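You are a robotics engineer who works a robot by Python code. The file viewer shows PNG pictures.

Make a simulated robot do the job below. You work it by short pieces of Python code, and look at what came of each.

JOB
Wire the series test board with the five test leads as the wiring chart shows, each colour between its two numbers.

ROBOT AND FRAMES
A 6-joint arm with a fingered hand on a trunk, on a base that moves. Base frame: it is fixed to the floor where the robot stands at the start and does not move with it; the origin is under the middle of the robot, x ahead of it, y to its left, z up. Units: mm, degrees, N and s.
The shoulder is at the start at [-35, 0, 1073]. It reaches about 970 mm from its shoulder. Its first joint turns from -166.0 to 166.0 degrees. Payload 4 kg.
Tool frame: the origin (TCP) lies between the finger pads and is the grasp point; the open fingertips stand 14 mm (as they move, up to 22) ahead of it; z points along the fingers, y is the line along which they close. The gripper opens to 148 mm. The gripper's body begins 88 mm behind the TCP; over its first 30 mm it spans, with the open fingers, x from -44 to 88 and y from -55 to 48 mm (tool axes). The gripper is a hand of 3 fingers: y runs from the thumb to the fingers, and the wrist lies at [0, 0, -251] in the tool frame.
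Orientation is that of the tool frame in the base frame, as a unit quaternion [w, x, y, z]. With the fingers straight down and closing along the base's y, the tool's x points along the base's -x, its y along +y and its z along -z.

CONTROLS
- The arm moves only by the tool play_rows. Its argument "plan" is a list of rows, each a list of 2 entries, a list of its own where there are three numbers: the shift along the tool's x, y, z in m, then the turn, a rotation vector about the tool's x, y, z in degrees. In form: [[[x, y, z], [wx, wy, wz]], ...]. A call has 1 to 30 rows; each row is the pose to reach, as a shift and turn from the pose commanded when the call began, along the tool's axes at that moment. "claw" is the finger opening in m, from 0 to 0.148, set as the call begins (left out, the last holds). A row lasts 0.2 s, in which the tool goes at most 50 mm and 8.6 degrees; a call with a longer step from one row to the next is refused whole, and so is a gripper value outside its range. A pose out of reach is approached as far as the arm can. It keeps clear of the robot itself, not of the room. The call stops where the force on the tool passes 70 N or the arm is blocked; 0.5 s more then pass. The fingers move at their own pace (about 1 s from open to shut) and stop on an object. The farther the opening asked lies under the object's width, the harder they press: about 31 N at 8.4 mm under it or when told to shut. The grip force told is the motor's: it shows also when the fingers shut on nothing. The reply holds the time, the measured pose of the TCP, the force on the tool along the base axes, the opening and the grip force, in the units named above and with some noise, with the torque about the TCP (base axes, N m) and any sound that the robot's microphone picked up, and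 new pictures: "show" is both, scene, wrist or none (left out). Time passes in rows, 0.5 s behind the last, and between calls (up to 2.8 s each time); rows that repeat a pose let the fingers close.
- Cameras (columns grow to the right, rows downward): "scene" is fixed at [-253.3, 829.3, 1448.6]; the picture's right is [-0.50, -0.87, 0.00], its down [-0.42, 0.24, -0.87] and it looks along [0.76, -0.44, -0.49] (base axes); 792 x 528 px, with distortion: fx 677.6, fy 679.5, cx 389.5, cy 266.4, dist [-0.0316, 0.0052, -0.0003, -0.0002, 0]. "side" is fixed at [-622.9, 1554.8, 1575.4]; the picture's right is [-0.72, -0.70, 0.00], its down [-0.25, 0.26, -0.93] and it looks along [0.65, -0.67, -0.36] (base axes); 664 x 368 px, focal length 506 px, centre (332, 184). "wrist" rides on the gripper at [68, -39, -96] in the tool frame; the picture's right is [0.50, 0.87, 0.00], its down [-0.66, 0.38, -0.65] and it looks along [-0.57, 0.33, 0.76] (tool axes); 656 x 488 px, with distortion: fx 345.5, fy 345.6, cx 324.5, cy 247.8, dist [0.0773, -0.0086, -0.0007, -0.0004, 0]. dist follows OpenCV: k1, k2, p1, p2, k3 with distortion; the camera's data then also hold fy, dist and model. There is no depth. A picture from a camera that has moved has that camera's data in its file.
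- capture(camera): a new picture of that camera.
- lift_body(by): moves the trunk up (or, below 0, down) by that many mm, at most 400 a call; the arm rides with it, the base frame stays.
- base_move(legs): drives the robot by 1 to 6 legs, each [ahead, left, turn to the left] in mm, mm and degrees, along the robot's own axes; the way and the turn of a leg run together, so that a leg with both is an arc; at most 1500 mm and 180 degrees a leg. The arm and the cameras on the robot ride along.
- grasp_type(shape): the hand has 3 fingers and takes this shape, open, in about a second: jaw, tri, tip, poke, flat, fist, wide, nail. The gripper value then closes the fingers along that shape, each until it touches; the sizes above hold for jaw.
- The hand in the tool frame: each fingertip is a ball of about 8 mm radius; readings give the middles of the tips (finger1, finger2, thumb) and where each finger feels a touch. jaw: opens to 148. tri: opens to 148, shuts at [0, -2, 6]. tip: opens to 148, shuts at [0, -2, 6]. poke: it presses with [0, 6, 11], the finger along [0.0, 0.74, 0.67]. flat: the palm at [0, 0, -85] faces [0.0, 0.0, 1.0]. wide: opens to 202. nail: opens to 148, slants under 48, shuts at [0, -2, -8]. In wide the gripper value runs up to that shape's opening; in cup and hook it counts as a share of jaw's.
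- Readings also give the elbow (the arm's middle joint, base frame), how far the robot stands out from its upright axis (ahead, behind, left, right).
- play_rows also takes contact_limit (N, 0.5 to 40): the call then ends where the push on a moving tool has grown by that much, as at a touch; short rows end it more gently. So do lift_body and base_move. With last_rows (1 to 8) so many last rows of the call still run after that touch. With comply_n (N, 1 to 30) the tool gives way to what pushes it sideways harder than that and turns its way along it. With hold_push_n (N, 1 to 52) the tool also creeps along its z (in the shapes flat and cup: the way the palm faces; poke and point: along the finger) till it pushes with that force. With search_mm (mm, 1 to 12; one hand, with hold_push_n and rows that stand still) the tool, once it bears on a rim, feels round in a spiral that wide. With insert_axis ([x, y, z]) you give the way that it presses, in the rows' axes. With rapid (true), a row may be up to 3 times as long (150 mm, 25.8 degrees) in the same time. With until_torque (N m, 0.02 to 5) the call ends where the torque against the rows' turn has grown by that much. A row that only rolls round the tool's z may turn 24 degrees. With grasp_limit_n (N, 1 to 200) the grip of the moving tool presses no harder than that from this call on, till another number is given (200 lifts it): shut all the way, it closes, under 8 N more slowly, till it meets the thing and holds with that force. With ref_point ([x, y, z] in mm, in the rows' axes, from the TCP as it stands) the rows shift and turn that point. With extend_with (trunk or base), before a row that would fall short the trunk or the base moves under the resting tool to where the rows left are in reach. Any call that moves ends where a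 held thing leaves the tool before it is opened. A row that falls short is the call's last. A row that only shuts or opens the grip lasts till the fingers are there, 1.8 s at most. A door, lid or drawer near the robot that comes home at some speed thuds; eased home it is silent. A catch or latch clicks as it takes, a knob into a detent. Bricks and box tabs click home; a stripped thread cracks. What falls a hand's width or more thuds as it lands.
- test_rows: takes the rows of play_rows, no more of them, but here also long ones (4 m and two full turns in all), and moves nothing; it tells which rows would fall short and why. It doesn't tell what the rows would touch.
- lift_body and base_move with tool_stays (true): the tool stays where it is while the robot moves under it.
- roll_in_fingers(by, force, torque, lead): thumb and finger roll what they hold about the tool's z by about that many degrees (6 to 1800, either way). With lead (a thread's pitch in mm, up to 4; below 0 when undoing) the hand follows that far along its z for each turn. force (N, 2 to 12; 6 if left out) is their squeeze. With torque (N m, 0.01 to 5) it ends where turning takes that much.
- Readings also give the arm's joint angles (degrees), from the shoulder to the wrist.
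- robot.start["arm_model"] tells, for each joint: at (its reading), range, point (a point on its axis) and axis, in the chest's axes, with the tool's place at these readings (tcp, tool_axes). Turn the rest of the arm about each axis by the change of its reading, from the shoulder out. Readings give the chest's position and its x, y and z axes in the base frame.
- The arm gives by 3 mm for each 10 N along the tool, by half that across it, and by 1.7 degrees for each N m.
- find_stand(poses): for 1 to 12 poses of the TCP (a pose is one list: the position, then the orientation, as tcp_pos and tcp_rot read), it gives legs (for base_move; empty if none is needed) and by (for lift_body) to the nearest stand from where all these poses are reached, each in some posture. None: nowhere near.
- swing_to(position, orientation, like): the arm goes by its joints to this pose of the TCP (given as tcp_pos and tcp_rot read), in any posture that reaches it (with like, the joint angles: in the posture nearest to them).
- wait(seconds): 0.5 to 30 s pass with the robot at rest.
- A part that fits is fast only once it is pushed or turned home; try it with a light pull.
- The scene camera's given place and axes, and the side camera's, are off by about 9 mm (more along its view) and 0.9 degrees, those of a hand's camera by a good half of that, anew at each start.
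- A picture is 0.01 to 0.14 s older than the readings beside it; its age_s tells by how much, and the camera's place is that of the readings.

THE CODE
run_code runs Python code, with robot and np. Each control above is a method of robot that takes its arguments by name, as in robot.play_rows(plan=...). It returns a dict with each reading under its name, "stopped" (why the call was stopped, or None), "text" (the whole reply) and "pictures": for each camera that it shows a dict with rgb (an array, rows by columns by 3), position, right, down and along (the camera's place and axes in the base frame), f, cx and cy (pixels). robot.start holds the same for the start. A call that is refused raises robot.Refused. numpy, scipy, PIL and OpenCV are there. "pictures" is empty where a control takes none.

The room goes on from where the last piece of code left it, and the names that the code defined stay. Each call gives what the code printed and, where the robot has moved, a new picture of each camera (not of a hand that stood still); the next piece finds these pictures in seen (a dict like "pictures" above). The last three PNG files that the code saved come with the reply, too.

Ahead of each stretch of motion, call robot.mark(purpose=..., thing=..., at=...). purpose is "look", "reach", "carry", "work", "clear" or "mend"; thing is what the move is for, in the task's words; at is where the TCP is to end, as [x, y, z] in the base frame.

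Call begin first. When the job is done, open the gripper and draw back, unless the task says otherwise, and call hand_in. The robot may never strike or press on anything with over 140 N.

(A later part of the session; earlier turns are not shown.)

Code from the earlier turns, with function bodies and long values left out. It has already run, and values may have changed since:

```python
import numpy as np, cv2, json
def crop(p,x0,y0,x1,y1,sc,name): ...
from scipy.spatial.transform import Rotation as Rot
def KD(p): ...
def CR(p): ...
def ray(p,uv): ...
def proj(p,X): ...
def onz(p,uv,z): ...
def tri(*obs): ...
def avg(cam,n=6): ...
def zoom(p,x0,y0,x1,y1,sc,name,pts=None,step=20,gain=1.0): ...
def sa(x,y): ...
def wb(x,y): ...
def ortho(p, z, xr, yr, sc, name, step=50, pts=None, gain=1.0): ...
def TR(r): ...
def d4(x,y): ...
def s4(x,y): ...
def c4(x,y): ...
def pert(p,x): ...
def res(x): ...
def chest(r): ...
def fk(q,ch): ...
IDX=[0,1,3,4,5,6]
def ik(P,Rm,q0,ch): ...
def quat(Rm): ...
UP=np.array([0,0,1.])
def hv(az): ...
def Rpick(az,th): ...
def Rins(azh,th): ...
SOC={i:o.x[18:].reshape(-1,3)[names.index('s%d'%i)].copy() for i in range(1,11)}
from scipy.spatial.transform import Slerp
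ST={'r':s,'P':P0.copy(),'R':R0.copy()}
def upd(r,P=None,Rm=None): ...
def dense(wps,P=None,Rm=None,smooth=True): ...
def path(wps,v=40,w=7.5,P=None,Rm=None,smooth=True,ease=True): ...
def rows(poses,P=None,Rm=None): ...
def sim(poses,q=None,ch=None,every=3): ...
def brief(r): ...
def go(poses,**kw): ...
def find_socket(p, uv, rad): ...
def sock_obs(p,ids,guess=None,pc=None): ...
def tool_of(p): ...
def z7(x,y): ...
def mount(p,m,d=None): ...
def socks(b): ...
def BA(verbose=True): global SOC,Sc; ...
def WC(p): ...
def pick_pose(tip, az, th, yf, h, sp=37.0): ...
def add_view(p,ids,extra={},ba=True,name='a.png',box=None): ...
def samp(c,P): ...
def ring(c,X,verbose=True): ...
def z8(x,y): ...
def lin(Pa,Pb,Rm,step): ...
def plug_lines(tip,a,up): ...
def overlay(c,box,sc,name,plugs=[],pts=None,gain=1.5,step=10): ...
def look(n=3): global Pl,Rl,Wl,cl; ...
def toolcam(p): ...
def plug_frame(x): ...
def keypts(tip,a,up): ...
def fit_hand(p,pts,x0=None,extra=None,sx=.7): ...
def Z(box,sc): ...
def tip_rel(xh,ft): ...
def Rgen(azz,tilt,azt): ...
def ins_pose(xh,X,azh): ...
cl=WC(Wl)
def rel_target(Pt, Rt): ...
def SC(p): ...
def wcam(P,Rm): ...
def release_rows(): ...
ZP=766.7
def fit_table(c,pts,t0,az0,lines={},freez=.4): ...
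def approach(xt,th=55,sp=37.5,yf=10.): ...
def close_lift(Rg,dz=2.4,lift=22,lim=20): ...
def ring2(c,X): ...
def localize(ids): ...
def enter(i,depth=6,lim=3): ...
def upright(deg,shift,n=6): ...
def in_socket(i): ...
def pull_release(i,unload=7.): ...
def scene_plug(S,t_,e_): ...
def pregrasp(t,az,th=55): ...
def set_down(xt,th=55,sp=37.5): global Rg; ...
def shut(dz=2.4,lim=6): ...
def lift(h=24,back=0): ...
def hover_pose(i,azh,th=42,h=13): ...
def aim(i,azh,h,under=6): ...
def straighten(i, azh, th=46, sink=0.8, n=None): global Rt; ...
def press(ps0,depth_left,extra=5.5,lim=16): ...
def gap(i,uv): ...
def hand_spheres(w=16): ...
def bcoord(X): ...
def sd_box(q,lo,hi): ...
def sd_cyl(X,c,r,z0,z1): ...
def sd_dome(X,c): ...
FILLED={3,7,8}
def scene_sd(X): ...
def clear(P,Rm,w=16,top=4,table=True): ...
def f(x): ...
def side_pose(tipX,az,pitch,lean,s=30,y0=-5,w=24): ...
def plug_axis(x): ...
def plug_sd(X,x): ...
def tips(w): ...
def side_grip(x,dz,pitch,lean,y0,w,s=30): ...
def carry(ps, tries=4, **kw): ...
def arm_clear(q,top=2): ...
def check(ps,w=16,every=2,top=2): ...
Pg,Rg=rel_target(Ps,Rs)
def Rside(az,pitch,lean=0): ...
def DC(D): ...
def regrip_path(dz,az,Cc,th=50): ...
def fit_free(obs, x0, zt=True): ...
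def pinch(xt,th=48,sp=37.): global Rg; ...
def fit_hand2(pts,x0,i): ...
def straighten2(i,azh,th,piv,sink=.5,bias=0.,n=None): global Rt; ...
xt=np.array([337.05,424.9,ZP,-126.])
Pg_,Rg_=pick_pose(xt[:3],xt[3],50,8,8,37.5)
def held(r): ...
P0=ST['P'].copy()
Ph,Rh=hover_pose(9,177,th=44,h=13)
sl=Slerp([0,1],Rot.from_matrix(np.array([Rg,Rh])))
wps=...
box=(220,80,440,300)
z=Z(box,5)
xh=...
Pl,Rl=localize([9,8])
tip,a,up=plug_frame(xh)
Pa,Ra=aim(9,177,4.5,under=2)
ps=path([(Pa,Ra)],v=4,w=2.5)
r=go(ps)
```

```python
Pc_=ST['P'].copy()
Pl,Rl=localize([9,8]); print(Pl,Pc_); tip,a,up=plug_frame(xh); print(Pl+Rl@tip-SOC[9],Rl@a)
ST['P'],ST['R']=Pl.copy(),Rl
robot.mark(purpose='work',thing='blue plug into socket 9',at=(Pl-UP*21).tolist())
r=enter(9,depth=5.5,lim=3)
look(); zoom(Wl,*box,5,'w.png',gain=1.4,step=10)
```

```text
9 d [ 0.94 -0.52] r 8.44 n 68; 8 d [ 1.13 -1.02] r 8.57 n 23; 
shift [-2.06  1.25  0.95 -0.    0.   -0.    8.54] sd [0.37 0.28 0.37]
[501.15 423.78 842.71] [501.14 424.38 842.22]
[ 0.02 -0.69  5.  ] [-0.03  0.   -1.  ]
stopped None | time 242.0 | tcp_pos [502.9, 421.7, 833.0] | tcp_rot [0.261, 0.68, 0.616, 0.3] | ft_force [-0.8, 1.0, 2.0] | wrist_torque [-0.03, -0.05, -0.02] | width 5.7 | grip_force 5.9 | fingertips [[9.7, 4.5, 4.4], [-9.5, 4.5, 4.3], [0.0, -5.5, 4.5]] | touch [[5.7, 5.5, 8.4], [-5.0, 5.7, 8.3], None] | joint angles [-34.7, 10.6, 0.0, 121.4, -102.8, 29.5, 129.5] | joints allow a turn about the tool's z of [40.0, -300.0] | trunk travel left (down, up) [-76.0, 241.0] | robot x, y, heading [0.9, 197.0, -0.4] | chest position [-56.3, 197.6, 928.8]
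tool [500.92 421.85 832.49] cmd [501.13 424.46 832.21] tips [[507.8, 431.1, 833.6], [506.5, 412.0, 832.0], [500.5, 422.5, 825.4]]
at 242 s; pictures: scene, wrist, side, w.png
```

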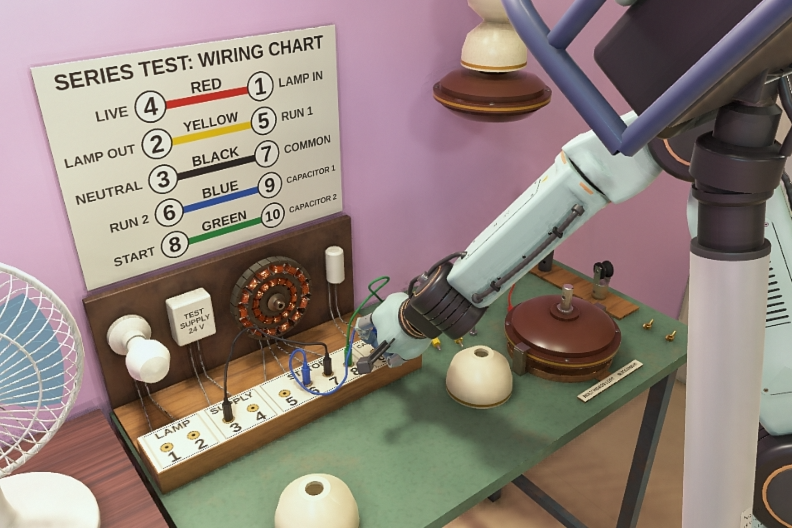

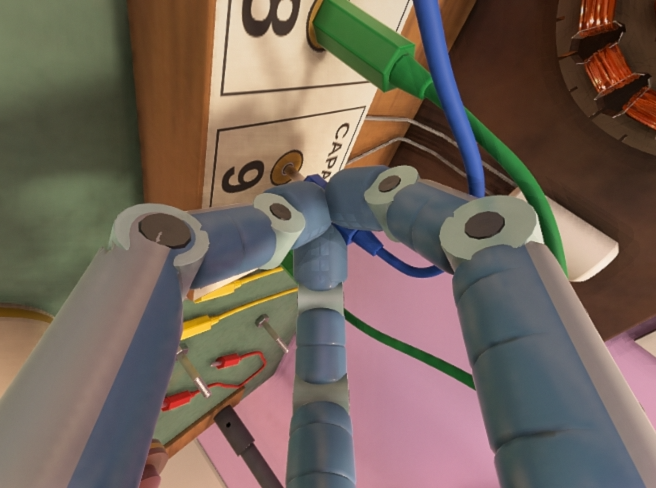

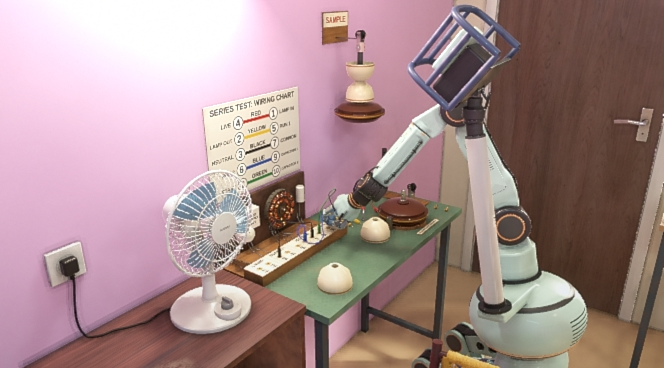

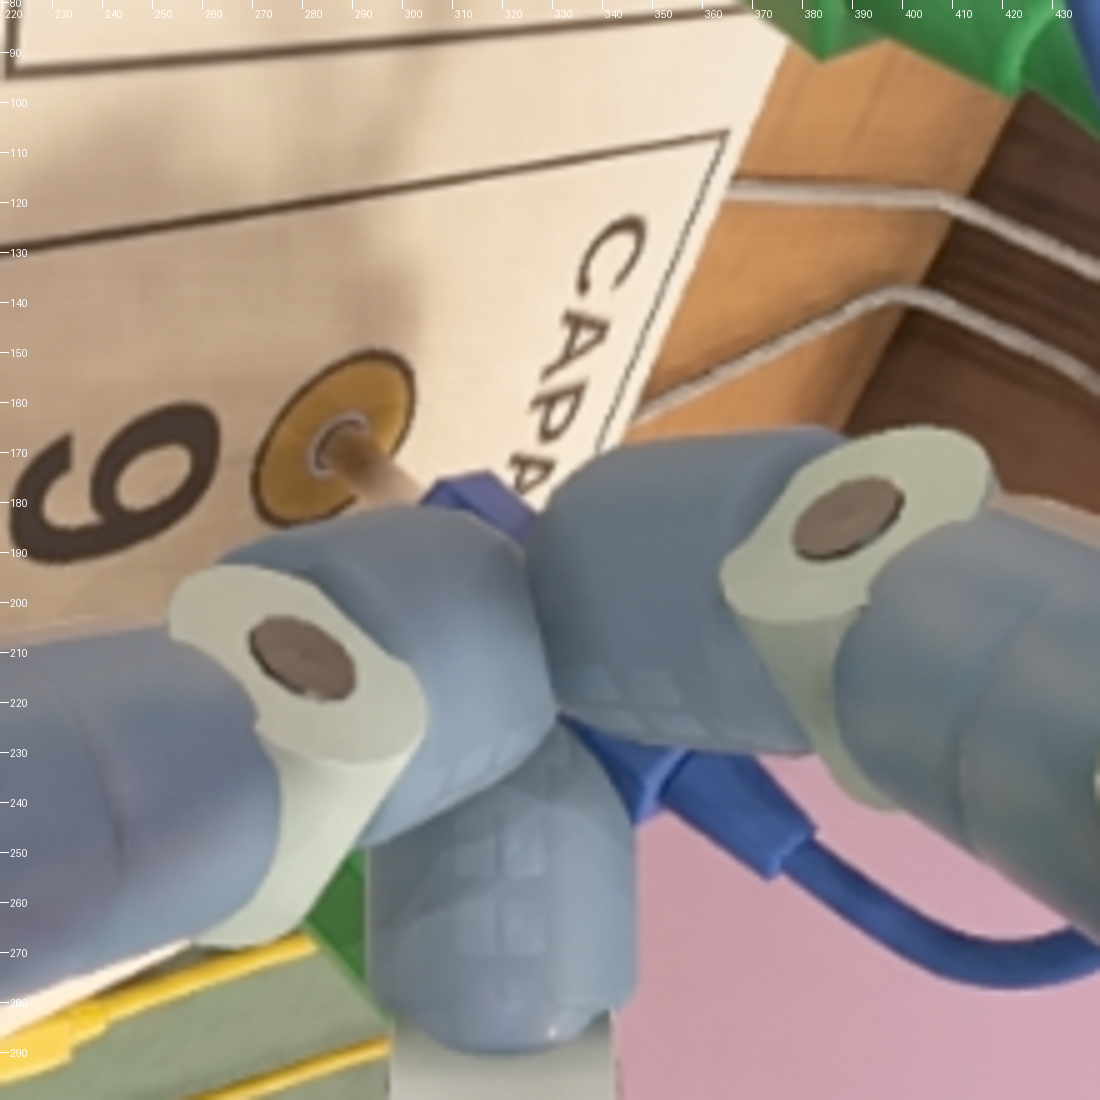

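```python
Pl,Rl=localize([9,8])
xh=fit_hand(Wl,dict(F1=z(443,480),F2=z(490,472),E=z(795,855),Bm=z(636,821),B0=z(641,776)),x0=xh,extra=in_socket(9))
tip,a,up=plug_frame(xh); d=Pl+Rl@tip-SOC[9]; print(d,Rl@a)
ST['P'],ST['R']=Pl.copy(),Rl
ps=straighten(9,178,th=45,sink=1.0)
r=press(ps,16.4+d[2]-1,extra=7,lim=15)
look(); zoom(Wl,*box,5,'w.png',gain=1.4,step=10)
```

```text
9 d [-0.54 -2.15] r 8.48 n 63; 8 d [-0.38 -2.22] r 8.66 n 29; 
shift [ 0.14  2.38  0.28 -0.01  0.    0.02  8.53] sd [0.34 0.27 0.34]
x [ 0.07  8.87  9.26 41.01  4.46 -1.62] sd [0.43 0.29 0.7  1.21 0.77 1.83] tip [ -2.73 -18.21  32.81] res [-0.2  0.3  0.9  0.1 -0.8 -1.6 -1.2  0.5  1.1  1.   0.5  1.5 -0.2 -0.2  0.3]
[-0.23  0.16 -4.16] [-0.04  0.01 -1.  ]
shift [-1.22  0.17 -1.  ] turn 5.350234643489029
stopped None | time 246.7 | tcp_pos [501.5, 421.3, 816.9] | tcp_rot [0.277, 0.664, 0.64, 0.27] | ft_force [0.4, -0.3, 12.6] | wrist_torque [-0.01, -0.21, 0.01] | width 5.3 | grip_force 20.0 | fingertips [[9.5, 4.9, 5.2], [-9.5, 4.5, 4.3], [-0.3, -1.0, 2.0]] | touch [[3.9, 5.9, 9.2], [-4.9, 6.4, 7.5], None] | joint angles [-35.3, 12.8, 0.0, 120.3, -99.6, 31.0, 123.2] | joints allow a turn about the tool's z of [50.0, -290.0] | trunk travel left (down, up) [-76.0, 241.0] | robot x, y, heading [0.9, 197.0, -0.4] | chest position [-56.8, 197.4, 928.7] | heard snap
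tool [499.01 422.97 817.71] cmd [501.5 421.3 816.9] tips [[506.5, 432.2, 817.6], [504.9, 413.3, 817.8], [499.7, 422.7, 815.6]]
at 247 s; pictures: scene, wrist, side, w.png
```

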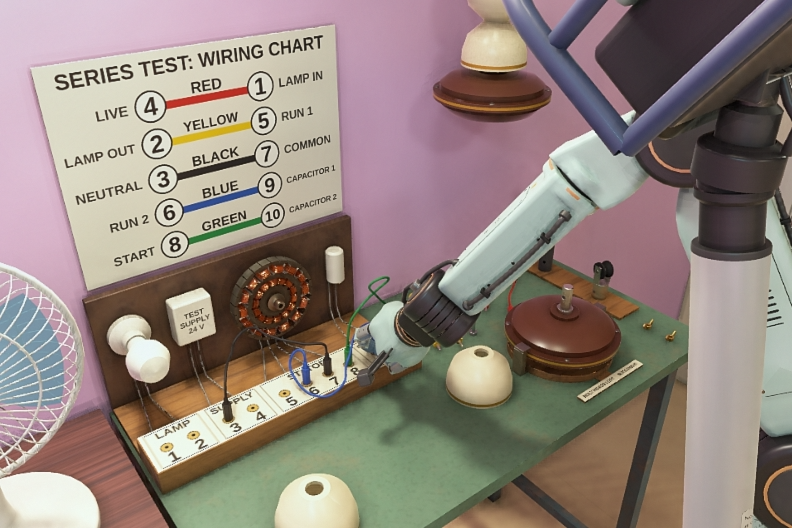

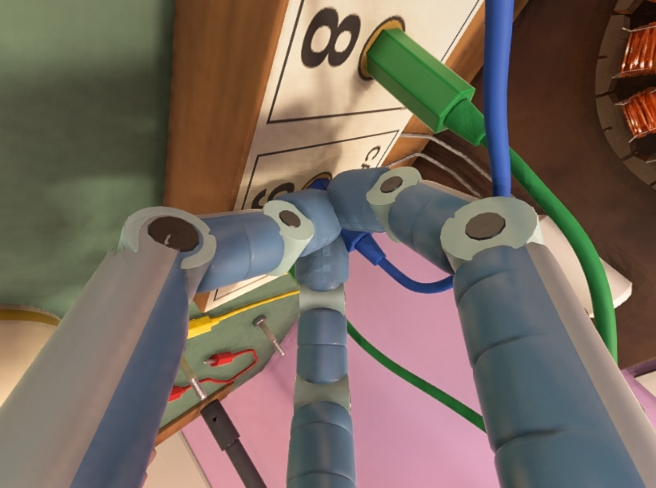

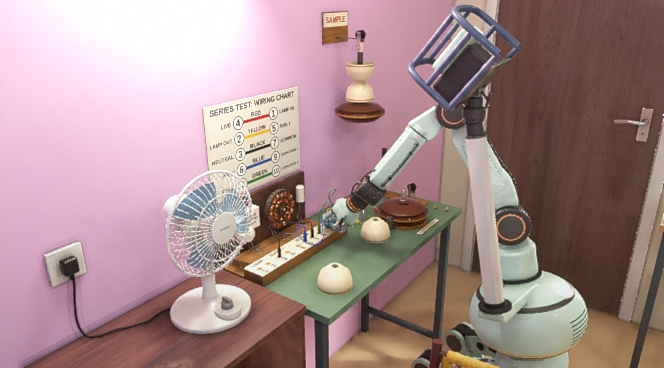

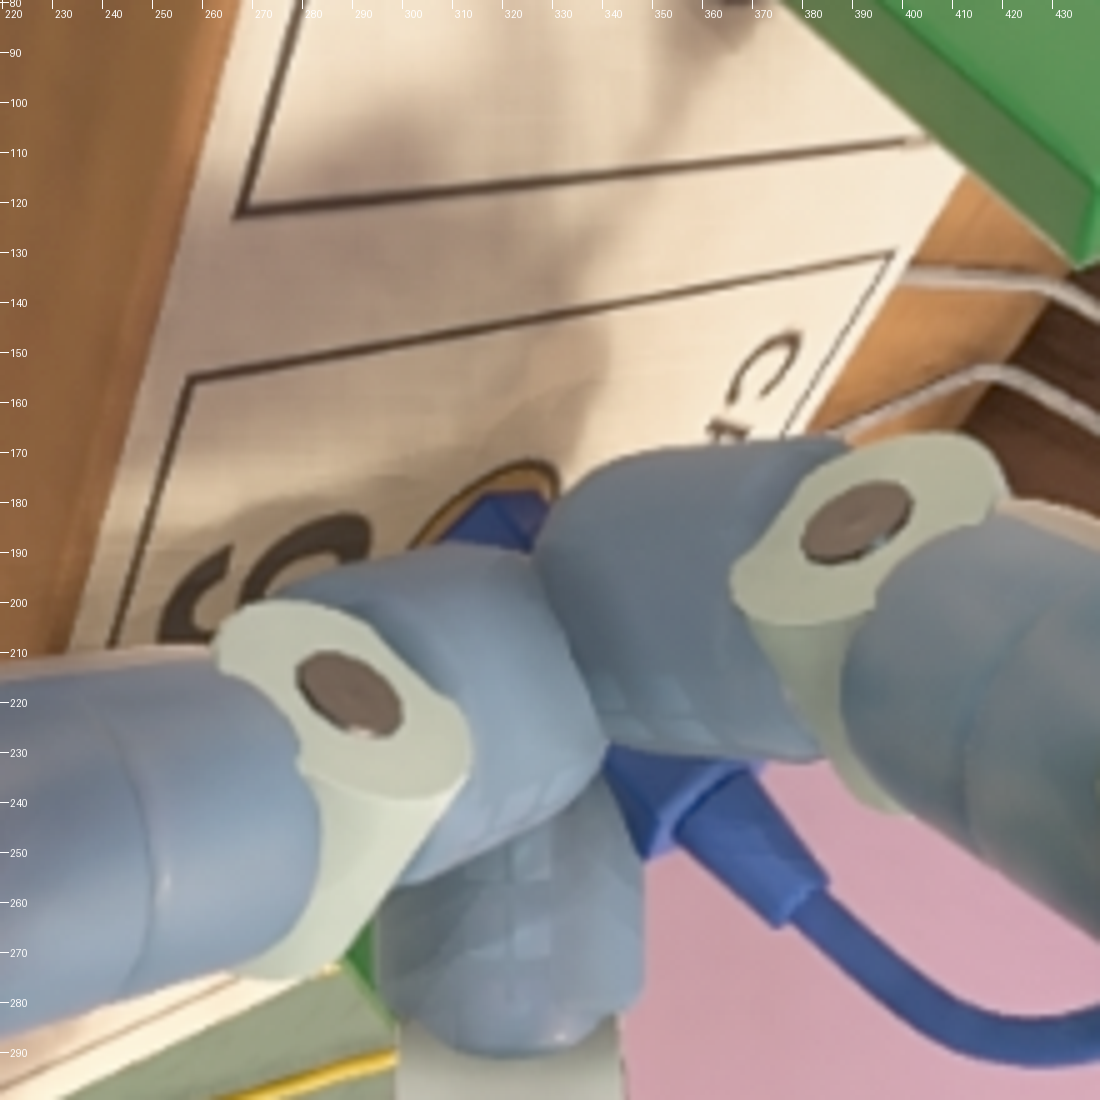

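```python
robot.mark(purpose='work',thing='light pull on the blue plug in socket 9',at=(ST['P']+UP*3).tolist())
r=pull_release(9,unload=8.)
FILLED.add(9)
look()
S=avg('scene',6); zoom(S,200,260,460,440,6,'s_z.png',step=10,gain=1.2)
```

```text
stopped None | time 248.2 | tcp_pos [501.3, 422.8, 820.6] | tcp_rot [0.274, 0.665, 0.642, 0.267] | ft_force [0.7, 0.3, -0.6] | wrist_torque [0.0, -0.01, -0.01] | width 4.8 | grip_force 19.9 | fingertips [[10.3, 2.9, 5.3], [-9.3, 3.6, 5.3], [0.4, -3.1, 2.6]] | joint angles [-35.2, 12.4, 0.0, 119.9, -97.4, 30.6, 120.8] | joints allow a turn about the tool's z of [50.0, -290.0] | trunk travel left (down, up) [-76.0, 241.0] | robot x, y, heading [0.8, 197.0, -0.4] | chest position [-56.3, 197.6, 928.7]
stopped None | time 249.7 | tcp_pos [475.0, 424.0, 846.0] | tcp_rot [0.273, 0.664, 0.643, 0.267] | ft_force [-0.4, 0.0, -0.1] | wrist_torque [-0.02, 0.02, 0.0] | width 9.8 | grip_force 0.0 | fingertips [[10.7, 5.5, 6.1], [-10.7, 6.4, 6.7], [0.2, -13.6, 5.9]] | joint angles [-38.2, 7.3, 0.0, 123.0, -92.1, 32.7, 116.8] | joints allow a turn about the tool's z of [50.0, -290.0] | trunk travel left (down, up) [-76.0, 241.0] | robot x, y, heading [0.9, 197.0, -0.4] | chest position [-56.2, 197.7, 928.7]
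tool [475.09 425.45 844.96] cmd [475.32 423.71 845.6 ] tips [[483.6, 435.9, 844.6], [484.0, 414.5, 844.7], [469.6, 425.9, 831.2]]
at 250 s; pictures: scene, wrist, side, s_z.png
```

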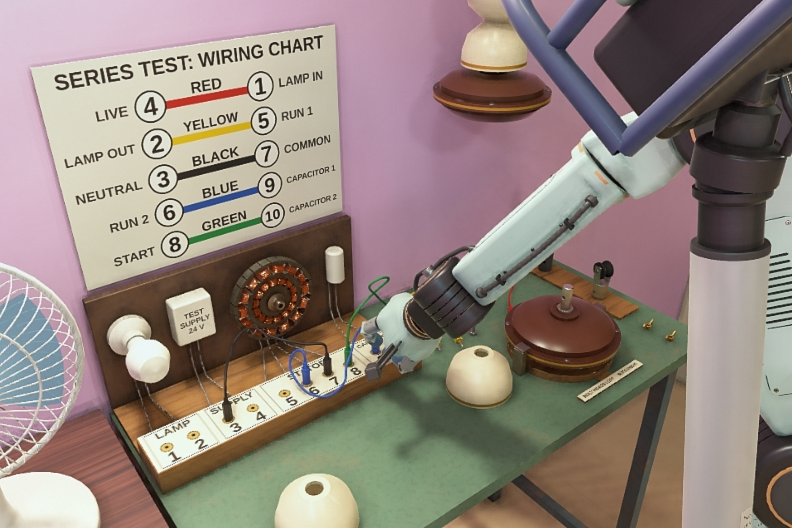

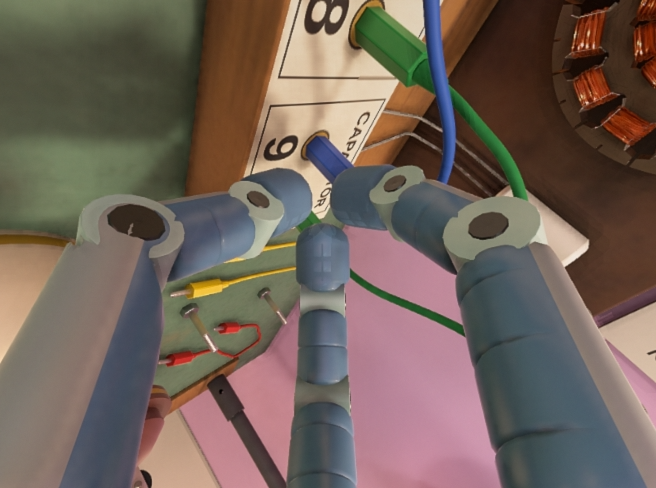

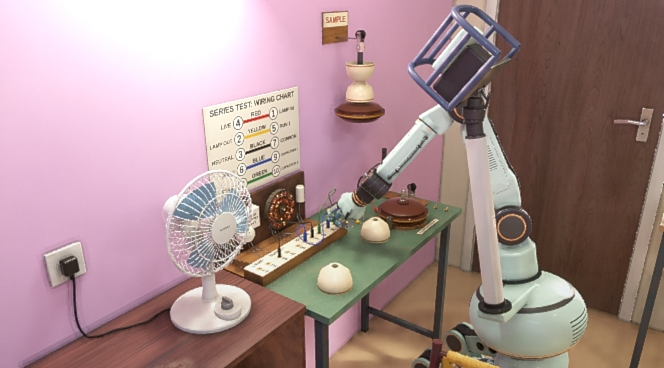

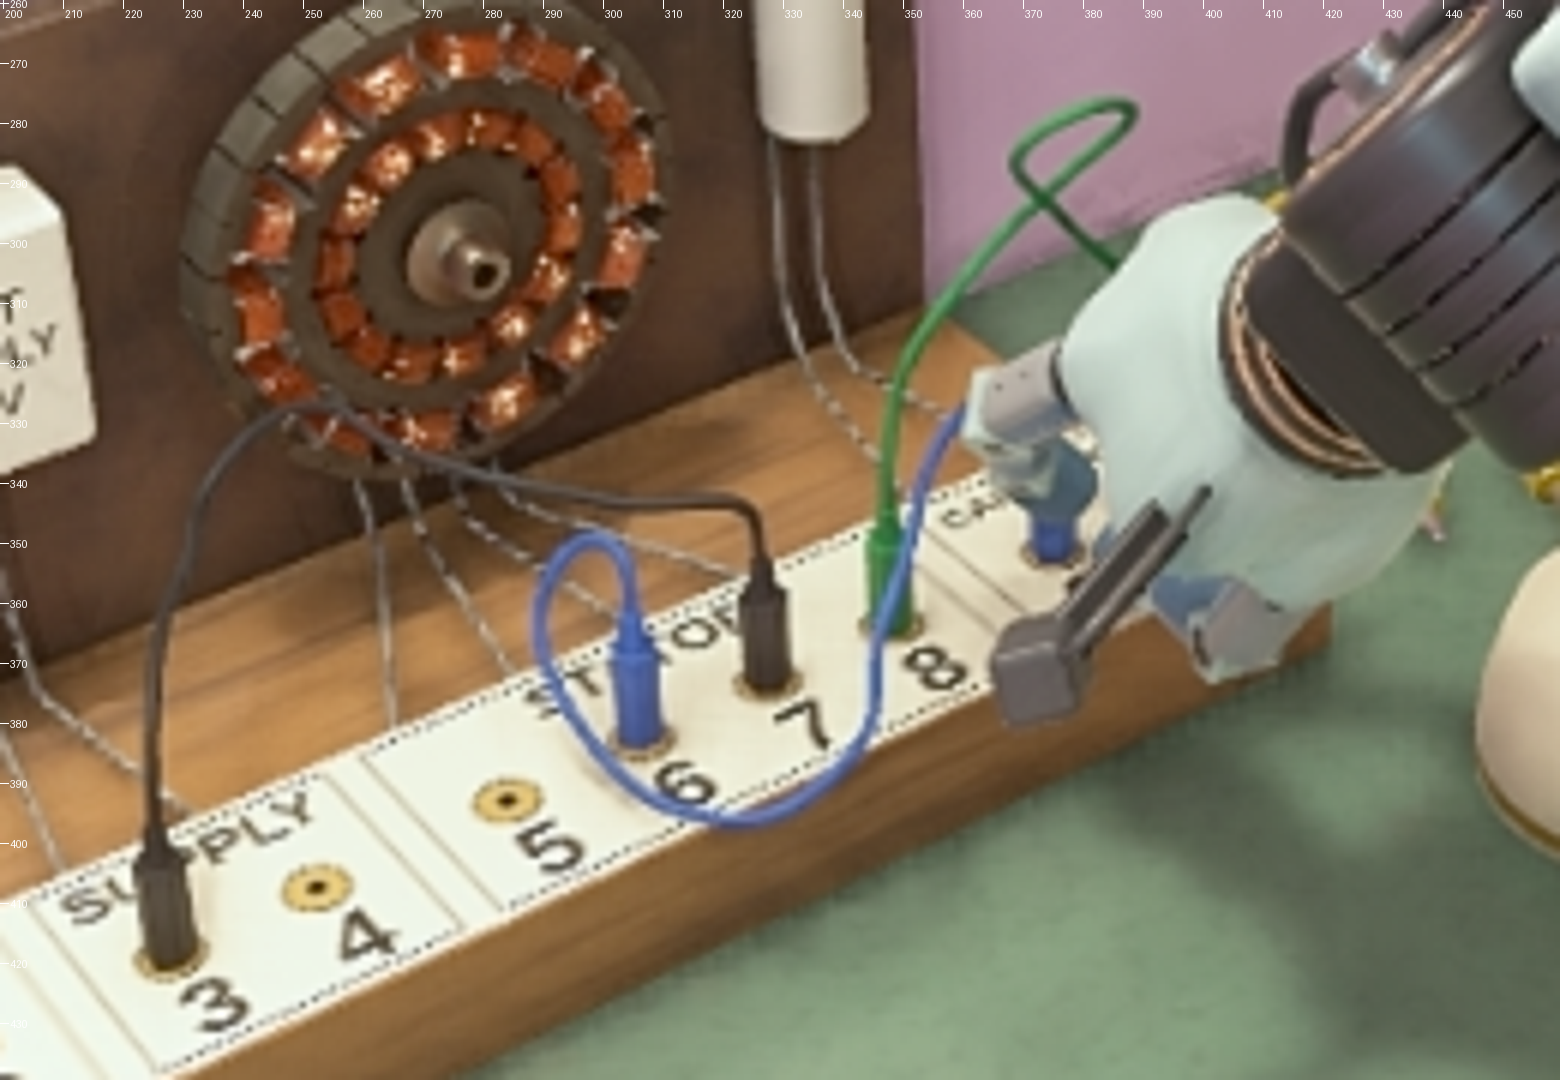

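```python
ch0=chest(ST['r'])
def chs(dy=0,dz=0,dx=0): return (ch0[0]+np.array([dx,dy,dz]),ch0[1])
qa=np.array([-40,47,0,65,-17,108,-8.]); qi=np.array([-48,24,0,95,-60,45,95.])
for dy,dz in((0,0),(0,100),(100,0),(150,0)):
    print('--- dy',dy,'dz',dz)
    for C,az in(((355,482),-124),((368,522),-115),((375,545),-110),((350,540),-125)):
        Pg_,Rg_=pick_pose(np.r_[C,ZP]+hv(az)*37.5,az,48,8,8,37.5); q,e=ik(Pg_+UP*15,Rg_,qa,chs(dy,dz)); print(C,az,q[IDX].round(),round(e,1),clear(Pg_,Rg_,w=17,top=2) if dy==0 and dz==0 else '')
    for i,azh in((5,170),(4,200),(2,175),(1,185)):
        Pq,Rq=hover_pose(i,azh,th=45,h=-16.4); q,e=ik(Pq,Rq,qi,chs(dy,dz)); print('sock',i,azh,q[IDX].round(),round(e,1),clear(Pq,Rq,w=9,top=3)[1:] if dy==0 and dz==0 else '')
print(ST['r']['stands out'])
```

```text
--- dy 0 dz 0
(355, 482) -124 [-43.  47.  62. -17. 109.  -8.] 0.0 [(26.2, 'plate', 'palm'), (41.9, 'lamp', 'wrist')]
(368, 522) -115 [-48.  54.  50. -22. 114. -14.] 0.0 [(15.6, 'lamp', 'wrist'), (15.6, 'plate', 'f2')]
(375, 545) -110 [-50.  58.  42. -25. 118. -19.] 0.0 [(8.4, 'plate', 'f2'), (14.4, 'dome2', 'f1')]
(350, 540) -125 [-47.  56.  46. -15. 117.  -6.] 0.0 [(6.2, 'lamp', 'wrist'), (6.7, 'dome2', 'f1')]
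sock 5 170 [-55.  29.  96. -74.  52. 113.] 0.0 [(13.0, 'plug6', 'f2'), (35.9, 'plug3', 'f1')]
sock 4 200 [-51.  24. 104. -89.  28. 104.] 0.0 [(10.9, 'plug3', 'f1'), (39.0, 'plug6', 'f2')]
sock 2 175 [-63.  43.  71. -66.  59. 102.] 0.0 [(23.5, 'plug3', 'f2'), (44.9, 'lamp', 'f1')]
sock 1 185 [-64.  43.  70. -67.  52.  96.] 0.0 [(48.3, 'lamp', 'f1'), (48.6, 'plug3', 'f2')]
--- dy 0 dz 100
(355, 482) -124 [-42.  56.  62. -17. 101.  -7.] 0.0 
(368, 522) -115 [-46.  62.  50. -22. 106. -13.] 0.0 
(375, 545) -110 [-48.  67.  41. -25. 110. -17.] 0.0 
(350, 540) -125 [-46.  64.  45. -15. 110.  -5.] 0.0 
sock 5 170 [-53.  39.  97. -84.  48. 127.] 0.0 
sock 4 200 [ -49.   35.  105. -112.   29.  129.] 0.0 
sock 2 175 [-61.  51.  72. -72.  54. 112.] 0.0 
sock 1 185 [-62.  52.  72. -75.  48. 107.] 0.0 
--- dy 100 dz 0
(355, 482) -124 [-36.  36.  82. -21.  98. -11.] 0.0 
(368, 522) -115 [-41.  40.  75. -25. 101. -15.] 0.0 
(375, 545) -110 [-44.  43.  71. -27. 102. -18.] 0.0 
(350, 540) -125 [-41.  41.  73. -17. 104.  -8.] 0.0 
sock 5 170 [-47.  19. 112. -83.  45. 120.] 0.0 
sock 4 200 [ -42.   14.  118. -108.   23.  118.] 0.0 
sock 2 175 [-58.  30.  94. -74.  51. 112.] 0.0 
sock 1 185 [-59.  30.  94. -77.  45. 107.] 0.0 
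--- dy 150 dz 0
(355, 482) -124 [-32.  32.  89. -23.  94. -14.] 0.0 
(368, 522) -115 [-37.  35.  84. -27.  96. -17.] 0.0 
(375, 545) -110 [-40.  37.  81. -29.  97. -19.] 0.0 
(350, 540) -125 [-37.  37.  82. -20.  99. -10.] 0.0 
sock 5 170 [-42.  14. 119. -88.  41. 123.] 0.0 
sock 4 200 [ -37.   10.  124. -120.   19.  127.] 0.0 
sock 2 175 [-55.  25. 103. -78.  48. 116.] 0.0 
sock 1 185 [-56.  25. 103. -82.  42. 112.] 0.0 
[496.0, 316.0, 343.0, 260.0]
at 250 s; pictures: none, as the robot has not moved
```

```python
_scene_sd0=scene_sd if '_scene_sd0' not in globals() else _scene_sd0
def scene_sd(X):
    D=_scene_sd0(X); D['gloop']=min(sd_cyl(X,(520,388),4,800,880),sd_cyl(X,(535,420),30,880,940)); D['base']=sd_box(bcoord(X),(41,-410,-60),(150,26,-5)); return D
xy_=np.array([503.9,305.5,ZP,169.,0.])
Ps,Rs=side_grip(xy_,0,1,0,-4.2,32); print(Ps,clear(Ps,Rs,w=32,top=5))
Rp=Rside(169,7); Pp=Ps+UP*26+[-1,0,0]
wps=[(np.array([466,385,868.]),Rgen(0,37,165)),(np.array([490,318,866.]),Rgen(-5,22,115)),(Pp+[-6,0,22],Rside(172,10)),(Pp,Rp)]
ps=path(wps,v=24,w=7); print(len(ps)); o=check(ps,w=32,every=2,top=3)
```

```text
[532.44 295.67 775.16] [(12.5, 'plate', 'th'), (25.2, 'base', 'th'), (29.2, 'plug10', 'th'), (29.3, 'dome1', 'f2'), (32.3, 'gloop', 'th')]
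18
0 [474. 418. 849.] [-38.   6. 123. -89.  32. 115.] dq4 [(17.7, 'plug9', 'f1'), (21.8, 'plate', 'th'), (22.5, 'gloop', 'f1')] [(168, 'gloop', 'fore')] 
2 [467. 390. 865.] [-33.   1. 122. -69.  27. 102.] dq12 [(15.2, 'gloop', 'f1'), (30.3, 'plug9', 'f1'), (35.6, 'plug10', 'f1')] [(174, 'gloop', 'fore')] 
4 [471. 370. 868.] [-30.   1. 119. -54.  28.  99.] dq6 [(14.7, 'gloop', 'f1'), (28.0, 'plug10', 'f1'), (42.4, 'plug9', 'f1')] [(168, 'gloop', 'fore')] 
6 [478. 352. 867.] [-27.   2. 116. -43.  30.  98.] dq6 [(19.3, 'gloop', 'f1'), (30.5, 'plug10', 'f1'), (45.3, 'plate', 'th')] [(161, 'gloop', 'fore')] 
8 [484. 335. 867.] [-23.   3. 113. -32.  33.  98.] dq5 [(23.3, 'gloop', 'cam'), (43.8, 'plug10', 'th'), (45.4, 'plate', 'th')] [(155, 'fan', 'fore')] 
10 [491. 319. 863.] [-19.   4. 109. -23.  36. 100.] dq4 [(15.0, 'gloop', 'cam'), (45.1, 'plug10', 'th'), (45.5, 'plate', 'th')] [(125, 'fan', 'fore')] 
12 [504. 309. 849.] [-17.   8. 104. -17.  40. 106.] dq3 [(11.2, 'gloop', 'cam'), (37.8, 'plug10', 'th'), (38.4, 'plate', 'th')] [(99, 'fan', 'fore')] 
14 [517. 301. 833.] [-14.  13.  99. -12.  44. 112.] dq3 [(21.4, 'gloop', 'th'), (29.6, 'plug10', 'th'), (34.6, 'plate', 'th')] [(74, 'fan', 'fore')] 
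16 [529. 296. 809.] [-12.  18.  94.  -8.  48. 117.] dq3 [(27.5, 'plug10', 'th'), (27.8, 'gloop', 'th'), (28.5, 'plate', 'th')] [(63, 'fan', 'fore')] 
17 [531. 296. 801.] [-12.  20.  92.  -7.  49. 117.] dq1 [(25.1, 'plate', 'th'), (28.6, 'plug10', 'th'), (29.3, 'gloop', 'th')] [(64, 'fan', 'fore')]
at 250 s; pictures: none, as the robot has not moved
```

```python
wps=[(np.array([462,385,868.]),Rgen(0,37,165)),(np.array([484,312,866.]),Rgen(-5,22,115)),(Pp+[-6,-2,22],Rside(172,10)),(Pp,Rp)]
ps=path(wps,v=24,w=7.5)
print(min(clear(p_,r_,w=32,top=1)[0][0] for p_,r_ in ps))
robot.mark(purpose='reach',thing='plug of the yellow test lead',at=Ps.tolist())
r=go(ps,claw=0.032)
look()
box=(220,60,440,280); overlay(cl,box,5,'w.png',plugs=[(xy_[:3],hv(xy_[3]),UP)])
```

```text
15.0
stopped None | time 253.4 | tcp_pos [532.6, 295.8, 799.9] | tcp_rot [0.007, 0.994, -0.095, 0.062] | ft_force [0.0, -0.5, 0.5] | wrist_torque [-0.03, -0.02, -0.01] | width 32.0 | grip_force 0.0 | fingertips [[20.9, 11.6, 6.4], [-20.2, 12.5, 5.9], [0.6, -23.9, 6.3]] | joint angles [-12.1, 19.8, 0.0, 92.4, -7.3, 48.6, 116.9] | joints allow a turn about the tool's z of [50.0, -290.0] | trunk travel left (down, up) [-76.0, 241.0] | robot x, y, heading [0.9, 197.0, -0.4] | chest position [-56.2, 197.6, 928.7]
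tool [530.63 296.14 801.13] cmd [531.44 295.67 801.16] tips [[549.6, 280.7, 797.4], [509.3, 287.5, 792.8], [536.5, 319.3, 794.9]]
at 253 s; pictures: scene, wrist, side, w.png
```

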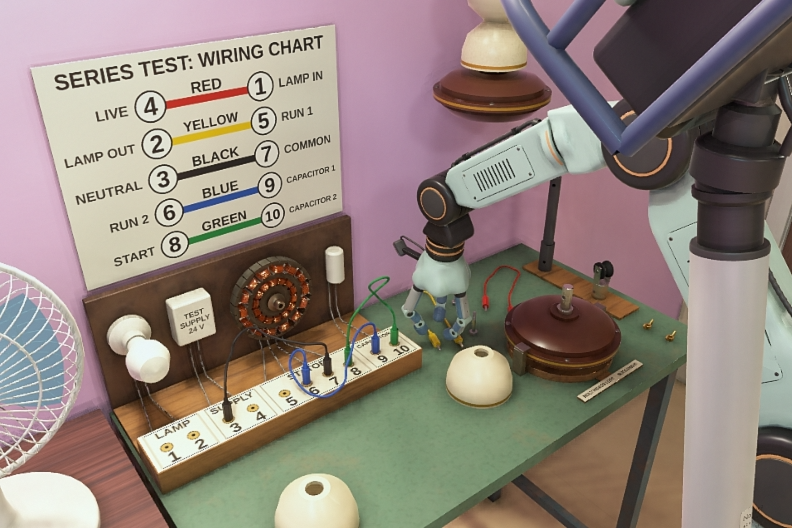

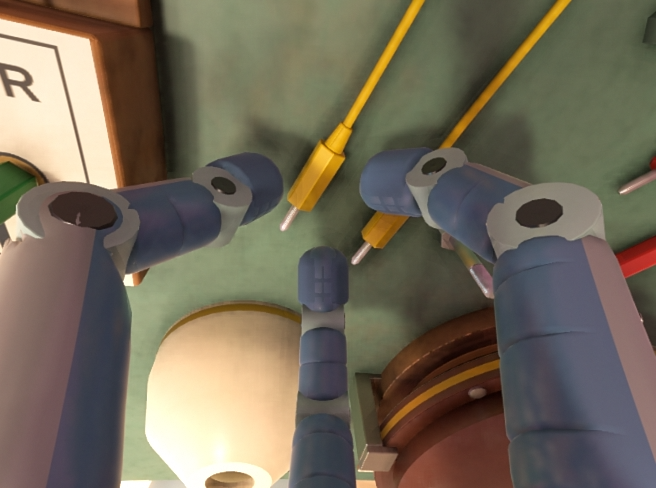

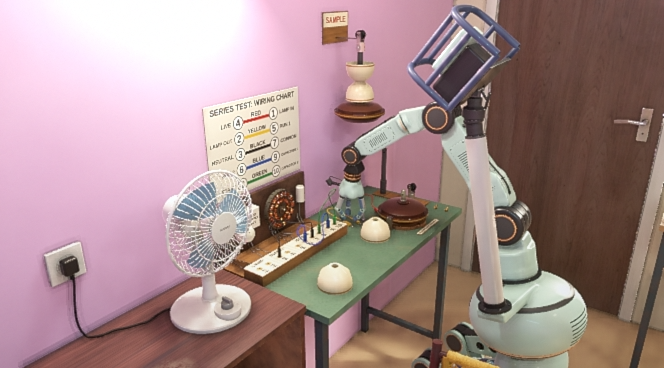

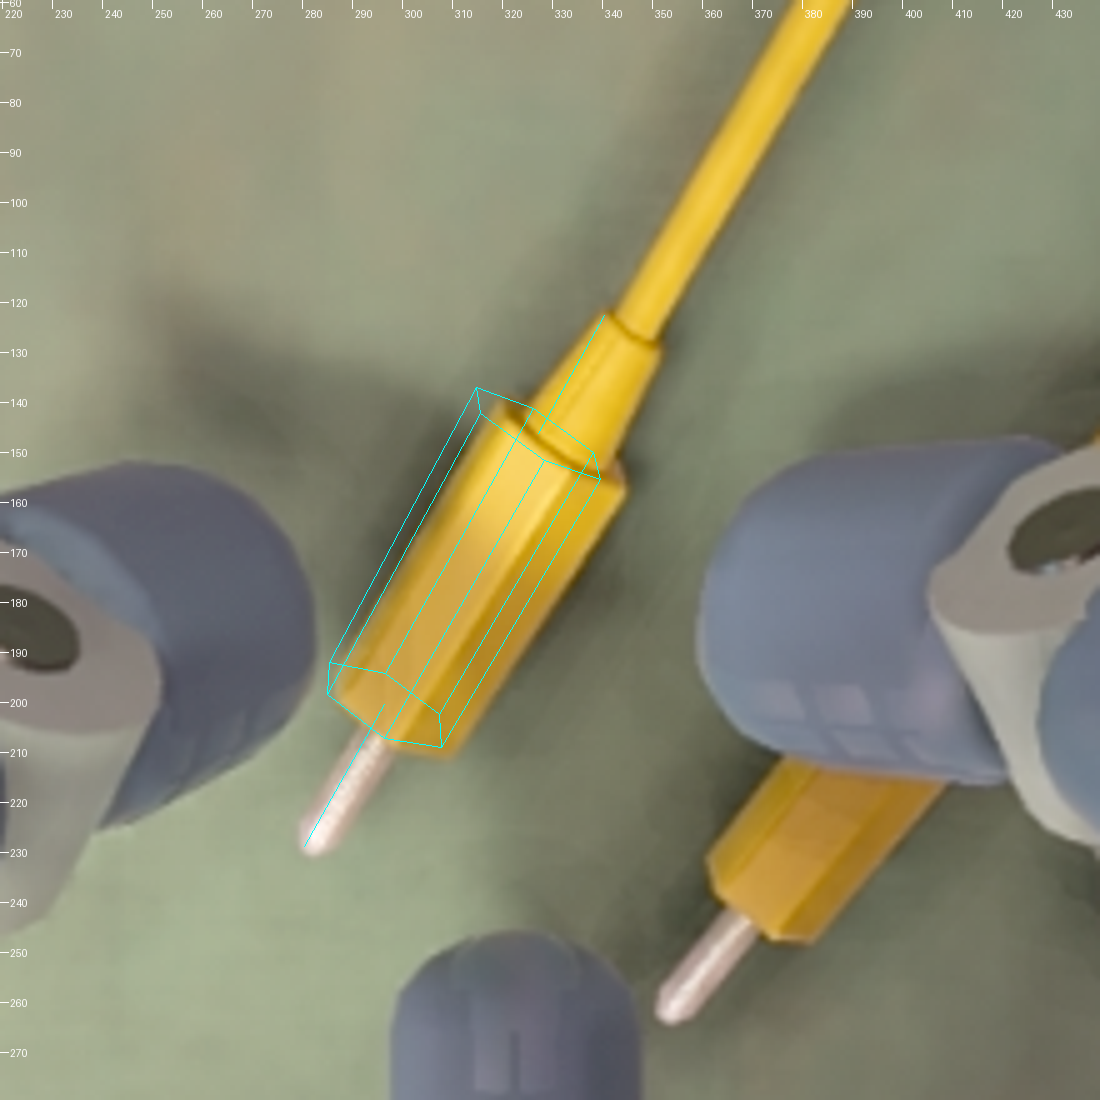

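```python
z=Z(box,5)
def wrist_plug(T,E):
    t=onz(cl,T,ZP); e=onz(cl,E,ZP); az=np.degrees(np.arctan2(*(t-e)[[1,0]])); m=(t+e)/2; print('len',np.linalg.norm(t-e),'az',az); return np.r_[m+hv(az)*27.8,az,0]
xy_=wrist_plug(z(317,833),z(635,328)); print(xy_)
def side_take(x,pitch=1):
    global Rg
    Ps,Rs=side_grip(x,0,pitch,0,-4.2,32)
    Pg,Rg=rel_target(Ps,Rs)
    r=go(path([(Pg+UP*9,Rg),(Pg+UP*2.5,Rg)],v=8,w=3))
    r=go(lin(ST['P'],Pg-UP*4,Rg,0.8),contact_limit=3)
    ST['R']=Rg; Pb=ST['P'].copy(); Pc=Pb-UP*1.0
    return go([(Pb-UP*.5,Rg)]+[(Pc,Rg)]*5,claw=0.0,grasp_limit_n=8)
def side_lift(az):
    P=ST['P'].copy()
    return go([(P+UP*d+hv(az)*b,Rot.from_rotvec(np.radians(an)*hv(az+90)).as_matrix()@Rg) for d,b,an in((2,0,0),(5,0,.5),(10,.5,2),(17,1.5,4),(25,3,7))])
r=side_take(xy_)
robot.mark(purpose='carry',thing='yellow test lead, to open bench for a new grip',at=[378,450,777])
r=side_lift(xy_[3])
look(); zoom(Wl,*box,4,'w0.png',gain=1.4,step=10)
```

```text
len 52.35745710373525 az 166.63702040917454
[504.07 305.12 766.7  166.64   0.  ]
stopped None | time 254.9 | tcp_pos [533.7, 293.4, 777.8] | tcp_rot [0.0, 0.993, -0.117, 0.006] | ft_force [-0.3, 0.9, 0.1] | wrist_torque [-0.01, 0.01, 0.0] | width 32.0 | grip_force 0.0 | fingertips [[20.9, 11.6, 6.4], [-20.2, 12.5, 5.9], [0.6, -23.9, 6.3]] | joint angles [-10.5, 25.0, 0.0, 86.9, -3.1, 54.5, 115.4] | joints allow a turn about the tool's z of [50.0, -280.0] | trunk travel left (down, up) [-76.0, 241.0] | robot x, y, heading [0.9, 197.0, -0.4] | chest position [-56.2, 197.6, 928.7]
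stopped stopped in row 7: the force on the tool changed by as much as was asked; the commanded pose now lies on the row's line, as far along as the tool got | time 256.9 | tcp_pos [534.4, 293.8, 775.6] | tcp_rot [0.0, 0.993, -0.117, 0.006] | ft_force [0.4, 0.0, 2.5] | wrist_torque [-0.01, 0.02, 0.0] | width 31.9 | grip_force 0.1 | fingertips [[20.9, 11.6, 6.4], [-20.2, 12.5, 5.9], [0.6, -23.9, 6.3]] | touch [None, [-20.3, 8.6, 14.9], None] | joint angles [-10.5, 25.2, 0.0, 87.0, -3.1, 54.1, 115.4] | joints allow a turn about the tool's z of [50.0, -280.0] | trunk travel left (down, up) [-76.0, 241.0] | robot x, y, heading [0.9, 197.0, -0.4] | chest position [-56.3, 197.6, 928.7] | stopped in row 7 the force on the tool changed by as much as was asked; the commanded pose now lies on the row's line, as far along as the tool got
stopped None | time 258.9 | tcp_pos [534.7, 293.1, 772.9] | tcp_rot [0.0, 0.993, -0.117, 0.007] | ft_force [1.3, 0.5, 3.6] | mean force [1.0, -0.46, 3.8] | wrist_torque [-0.01, 0.0, -0.04] | width 13.5 | grip_force 5.2 | fingertips [[3.5, 5.1, 4.4], [-9.5, 4.7, 4.7], [-0.1, -16.2, 4.7]] | touch [[1.3, 0.9, 7.0], None, [0.0, -11.9, 7.5]] | joint angles [-10.5, 25.2, 0.0, 87.2, -3.1, 53.9, 115.4] | joints allow a turn about the tool's z of [50.0, -280.0] | trunk travel left (down, up) [-76.0, 241.0] | robot x, y, heading [0.9, 197.0, -0.4] | chest position [-56.3, 197.6, 928.7]
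stopped None | time 260.3 | tcp_pos [530.8, 294.3, 798.2] | tcp_rot [0.005, 0.991, -0.116, 0.065] | ft_force [1.5, 0.0, 0.7] | wrist_torque [0.02, -0.01, -0.02] | width 12.8 | grip_force 4.7 | fingertips [[3.9, 4.5, 5.3], [-9.5, 4.7, 4.7], [-0.2, -15.8, 5.2]] | touch [None, None, [-0.2, -10.3, 8.0]] | joint angles [-12.1, 19.5, 0.0, 93.3, -7.6, 47.6, 119.8] | joints allow a turn about the tool's z of [50.0, -290.0] | trunk travel left (down, up) [-76.0, 241.0] | robot x, y, heading [0.9, 197.0, -0.4] | chest position [-56.1, 197.6, 928.7]
tool [529.94 294.84 798.73] cmd [531.48 294.49 799.6 ] tips [[533.3, 289.4, 794.0], [520.3, 292.3, 792.8], [534.1, 310.1, 793.6]]
at 260 s; pictures: scene, wrist, side, w0.png
```

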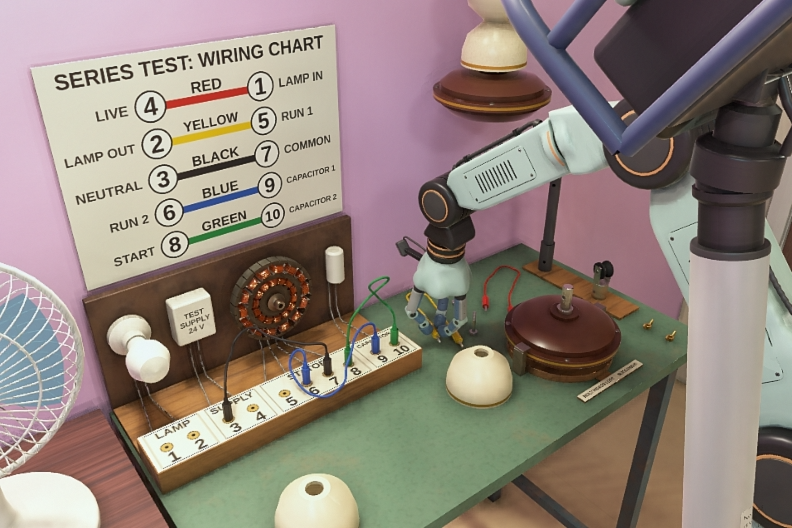

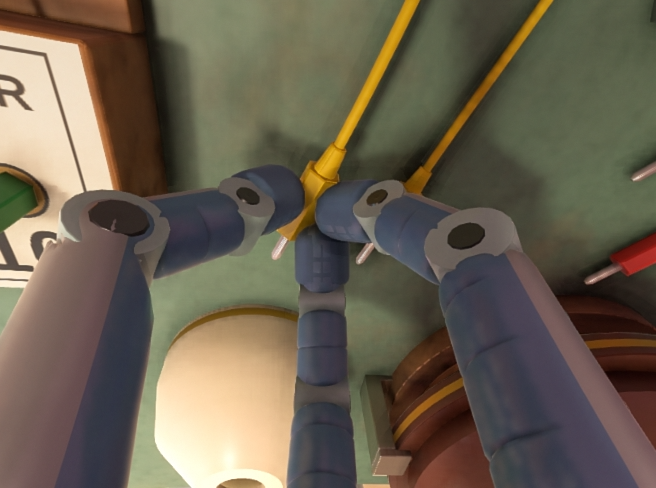

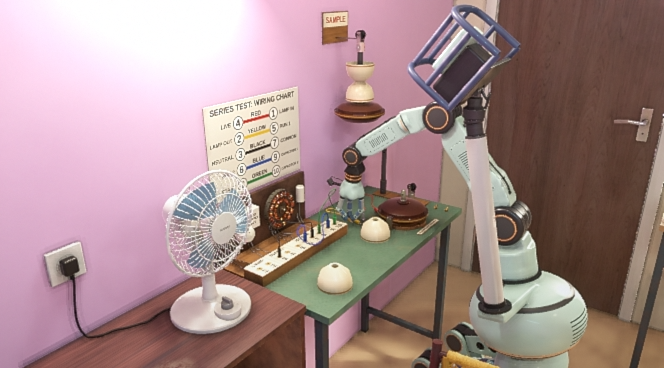

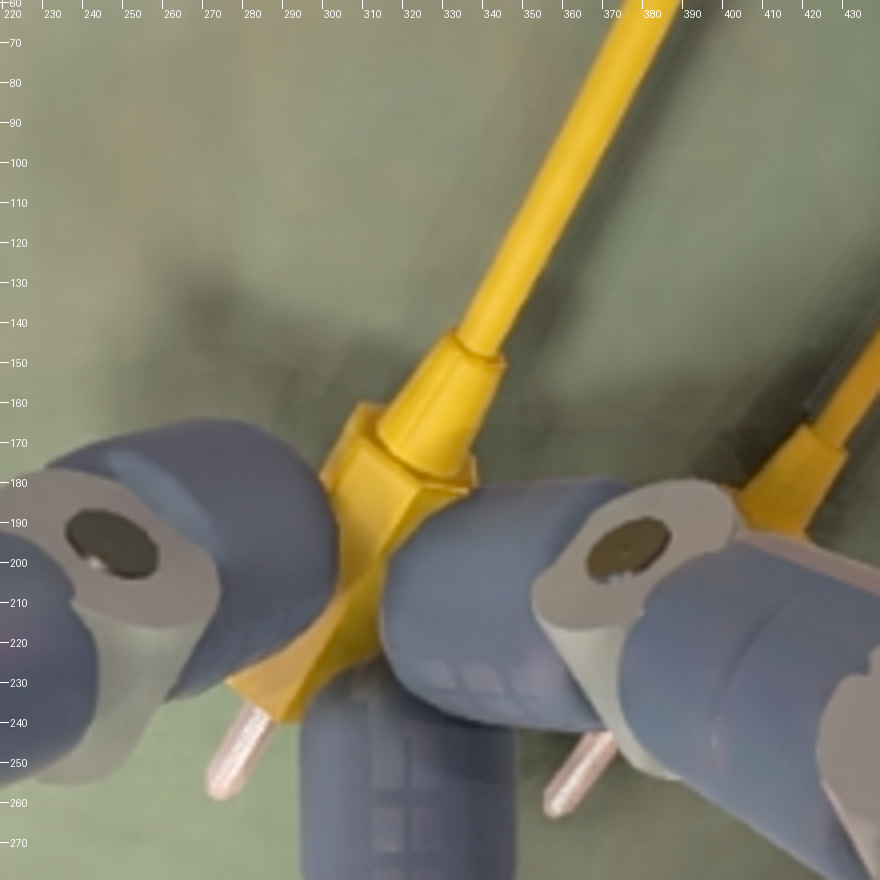

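```python
wL=[(np.array([522,297,880.]),Rside(167,16)),(np.array([505,305,1000.]),Rside(168,22)),(np.array([495,310,1120.]),Rside(170,22)),(np.array([478,310,1215.]),Rside(178,18))]
psL=path(wL,v=24,w=5); print(len(psL)); o=check(psL,w=12,every=3)
wA=[(np.array([415,300,1230.]),Rside(215,10)),(np.array([378,345,1205.]),Rside(250,5)),(np.array([372,380,1142.]),Rside(260,4))]
psA=path(wA,v=22,w=7,P=psL[-1][0],Rm=psL[-1][1]); print(len(psA)); o=check(psL+psA,w=12,every=4)
print(robot.test_rows(plan=rows((psL+psA)[1::2]))['text'][:300])
```

```text
20
0 [531. 295. 808.] [-13.  18.  94.  -9.  47. 121.] dq1 [(33.0, 'plug10', 'th'), (33.5, 'gloop', 'th')] [(65, 'fan', 'fore')] 
3 [523. 297. 871.] [-15.  10.  97. -14.  48. 125.] dq3 [(34.8, 'gloop', 'th'), (59.4, 'fan', 'wrist')] [(66, 'fan', 'fore')] 
6 [514. 301. 939.] [-17.   4.  96. -16.  52. 127.] dq2 [(48.3, 'gloop', 'th'), (81.1, 'fan', 'neck')] [(88, 'fan', 'fore')] 
9 [ 505.  305. 1007.] [-20.  -1.  91. -18.  59. 127.] dq3 [(71.3, 'fan', 'palm'), (88.3, 'gloop', 'th')] [(122, 'fan', 'fore')] 
12 [ 499.  308. 1076.] [-21.  -2.  82. -17.  69. 124.] dq4 [(49.7, 'fan', 'f1'), (138.0, 'wall', 'cam')] [(159, 'fan', 'fore')] 
15 [ 491.  310. 1145.] [-22.  -1.  68. -15.  82. 118.] dq5 [(61.5, 'fan', 'f1'), (145.1, 'wall', 'cam')] [(164, 'fan', 'fore')] 
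18 [ 479.  310. 1207.] [-21.   4.  50. -12.  97. 110.] dq6 [(89.7, 'fan', 'f1'), (153.8, 'wall', 'cam')] [(179, 'fan', 'fore')] 
19 [ 478.  310. 1215.] [-21.   5.  46. -12.  99. 109.] dq3 [(93.6, 'fan', 'f1'), (154.9, 'wall', 'cam')] [(182, 'fan', 'fore')] 
16
0 [531. 295. 808.] [-13.  18.  94.  -9.  47. 121.] dq1 [(33.0, 'plug10', 'th'), (33.5, 'gloop', 'th')] [(65, 'fan', 'fore')] 
4 [520. 298. 893.] [-16.   8.  97. -15.  49. 126.] dq2 [(34.2, 'gloop', 'th'), (66.4, 'fan', 'wrist')] [(73, 'fan', 'fore')] 
8 [507. 304. 984.] [-19.   0.  93. -18.  56. 127.] dq2 [(74.9, 'gloop', 'th'), (75.8, 'fan', 'palm')] [(110, 'fan', 'fore')] 
12 [ 499.  308. 1076.] [-21.  -2.  82. -17.  69. 124.] dq4 [(49.7, 'fan', 'f1'), (138.0, 'wall', 'cam')] [(159, 'fan', 'fore')] 
16 [ 487.  310. 1167.] [-22.   0.  62. -14.  87. 115.] dq6 [(71.2, 'fan', 'f1'), (148.2, 'wall', 'cam')] [(167, 'fan', 'fore')] 
20 [ 474.  309. 1216.] [-21.   5.  47. -11. 100. 106.] dq2 [(96.0, 'fan', 'f1'), (159.1, 'wall', 'cam')] [(182, 'fan', 'fore')] 
24 [ 433.  303. 1226.] [-17.   2.  47.  -3. 106.  81.] dq7 [(124.3, 'fan', 'f1'), (208.3, 'wall', 'cam')] [(188, 'fan', 'fore')] 
28 [ 398.  321. 1219.] [-20.   1.  50.  -1. 110.  58.] dq5 [(160.4, 'fan', 'f2'), (239.1, 'wall', 'f1')] [(198, 'fan', 'fore')] 
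32 [ 376.  359. 1180.] [-28.  -1.  61.  -3. 106.  42.] dq5 [(170.9, 'fan', 'f2'), (254.4, 'wall', 'wrist')] [(210, 'fan', 'fore')] 
35 [ 372.  380. 1142.] [-31.  -2.  69.  -4.  99.  39.] dq1 [(176.9, 'fan', 'f2'), (225.6, 'gloop', 'f1')] [(216, 'fan', 'fore')] 
every row is in reach
fingertips at the last pose, as now bent (base frame): [[375.0, 382.0, 1137.0], [374.0, 369.0, 1137.0], [355.0, 382.0, 1137.0]]
at 260 s; pictures: scene, wrist, side
```

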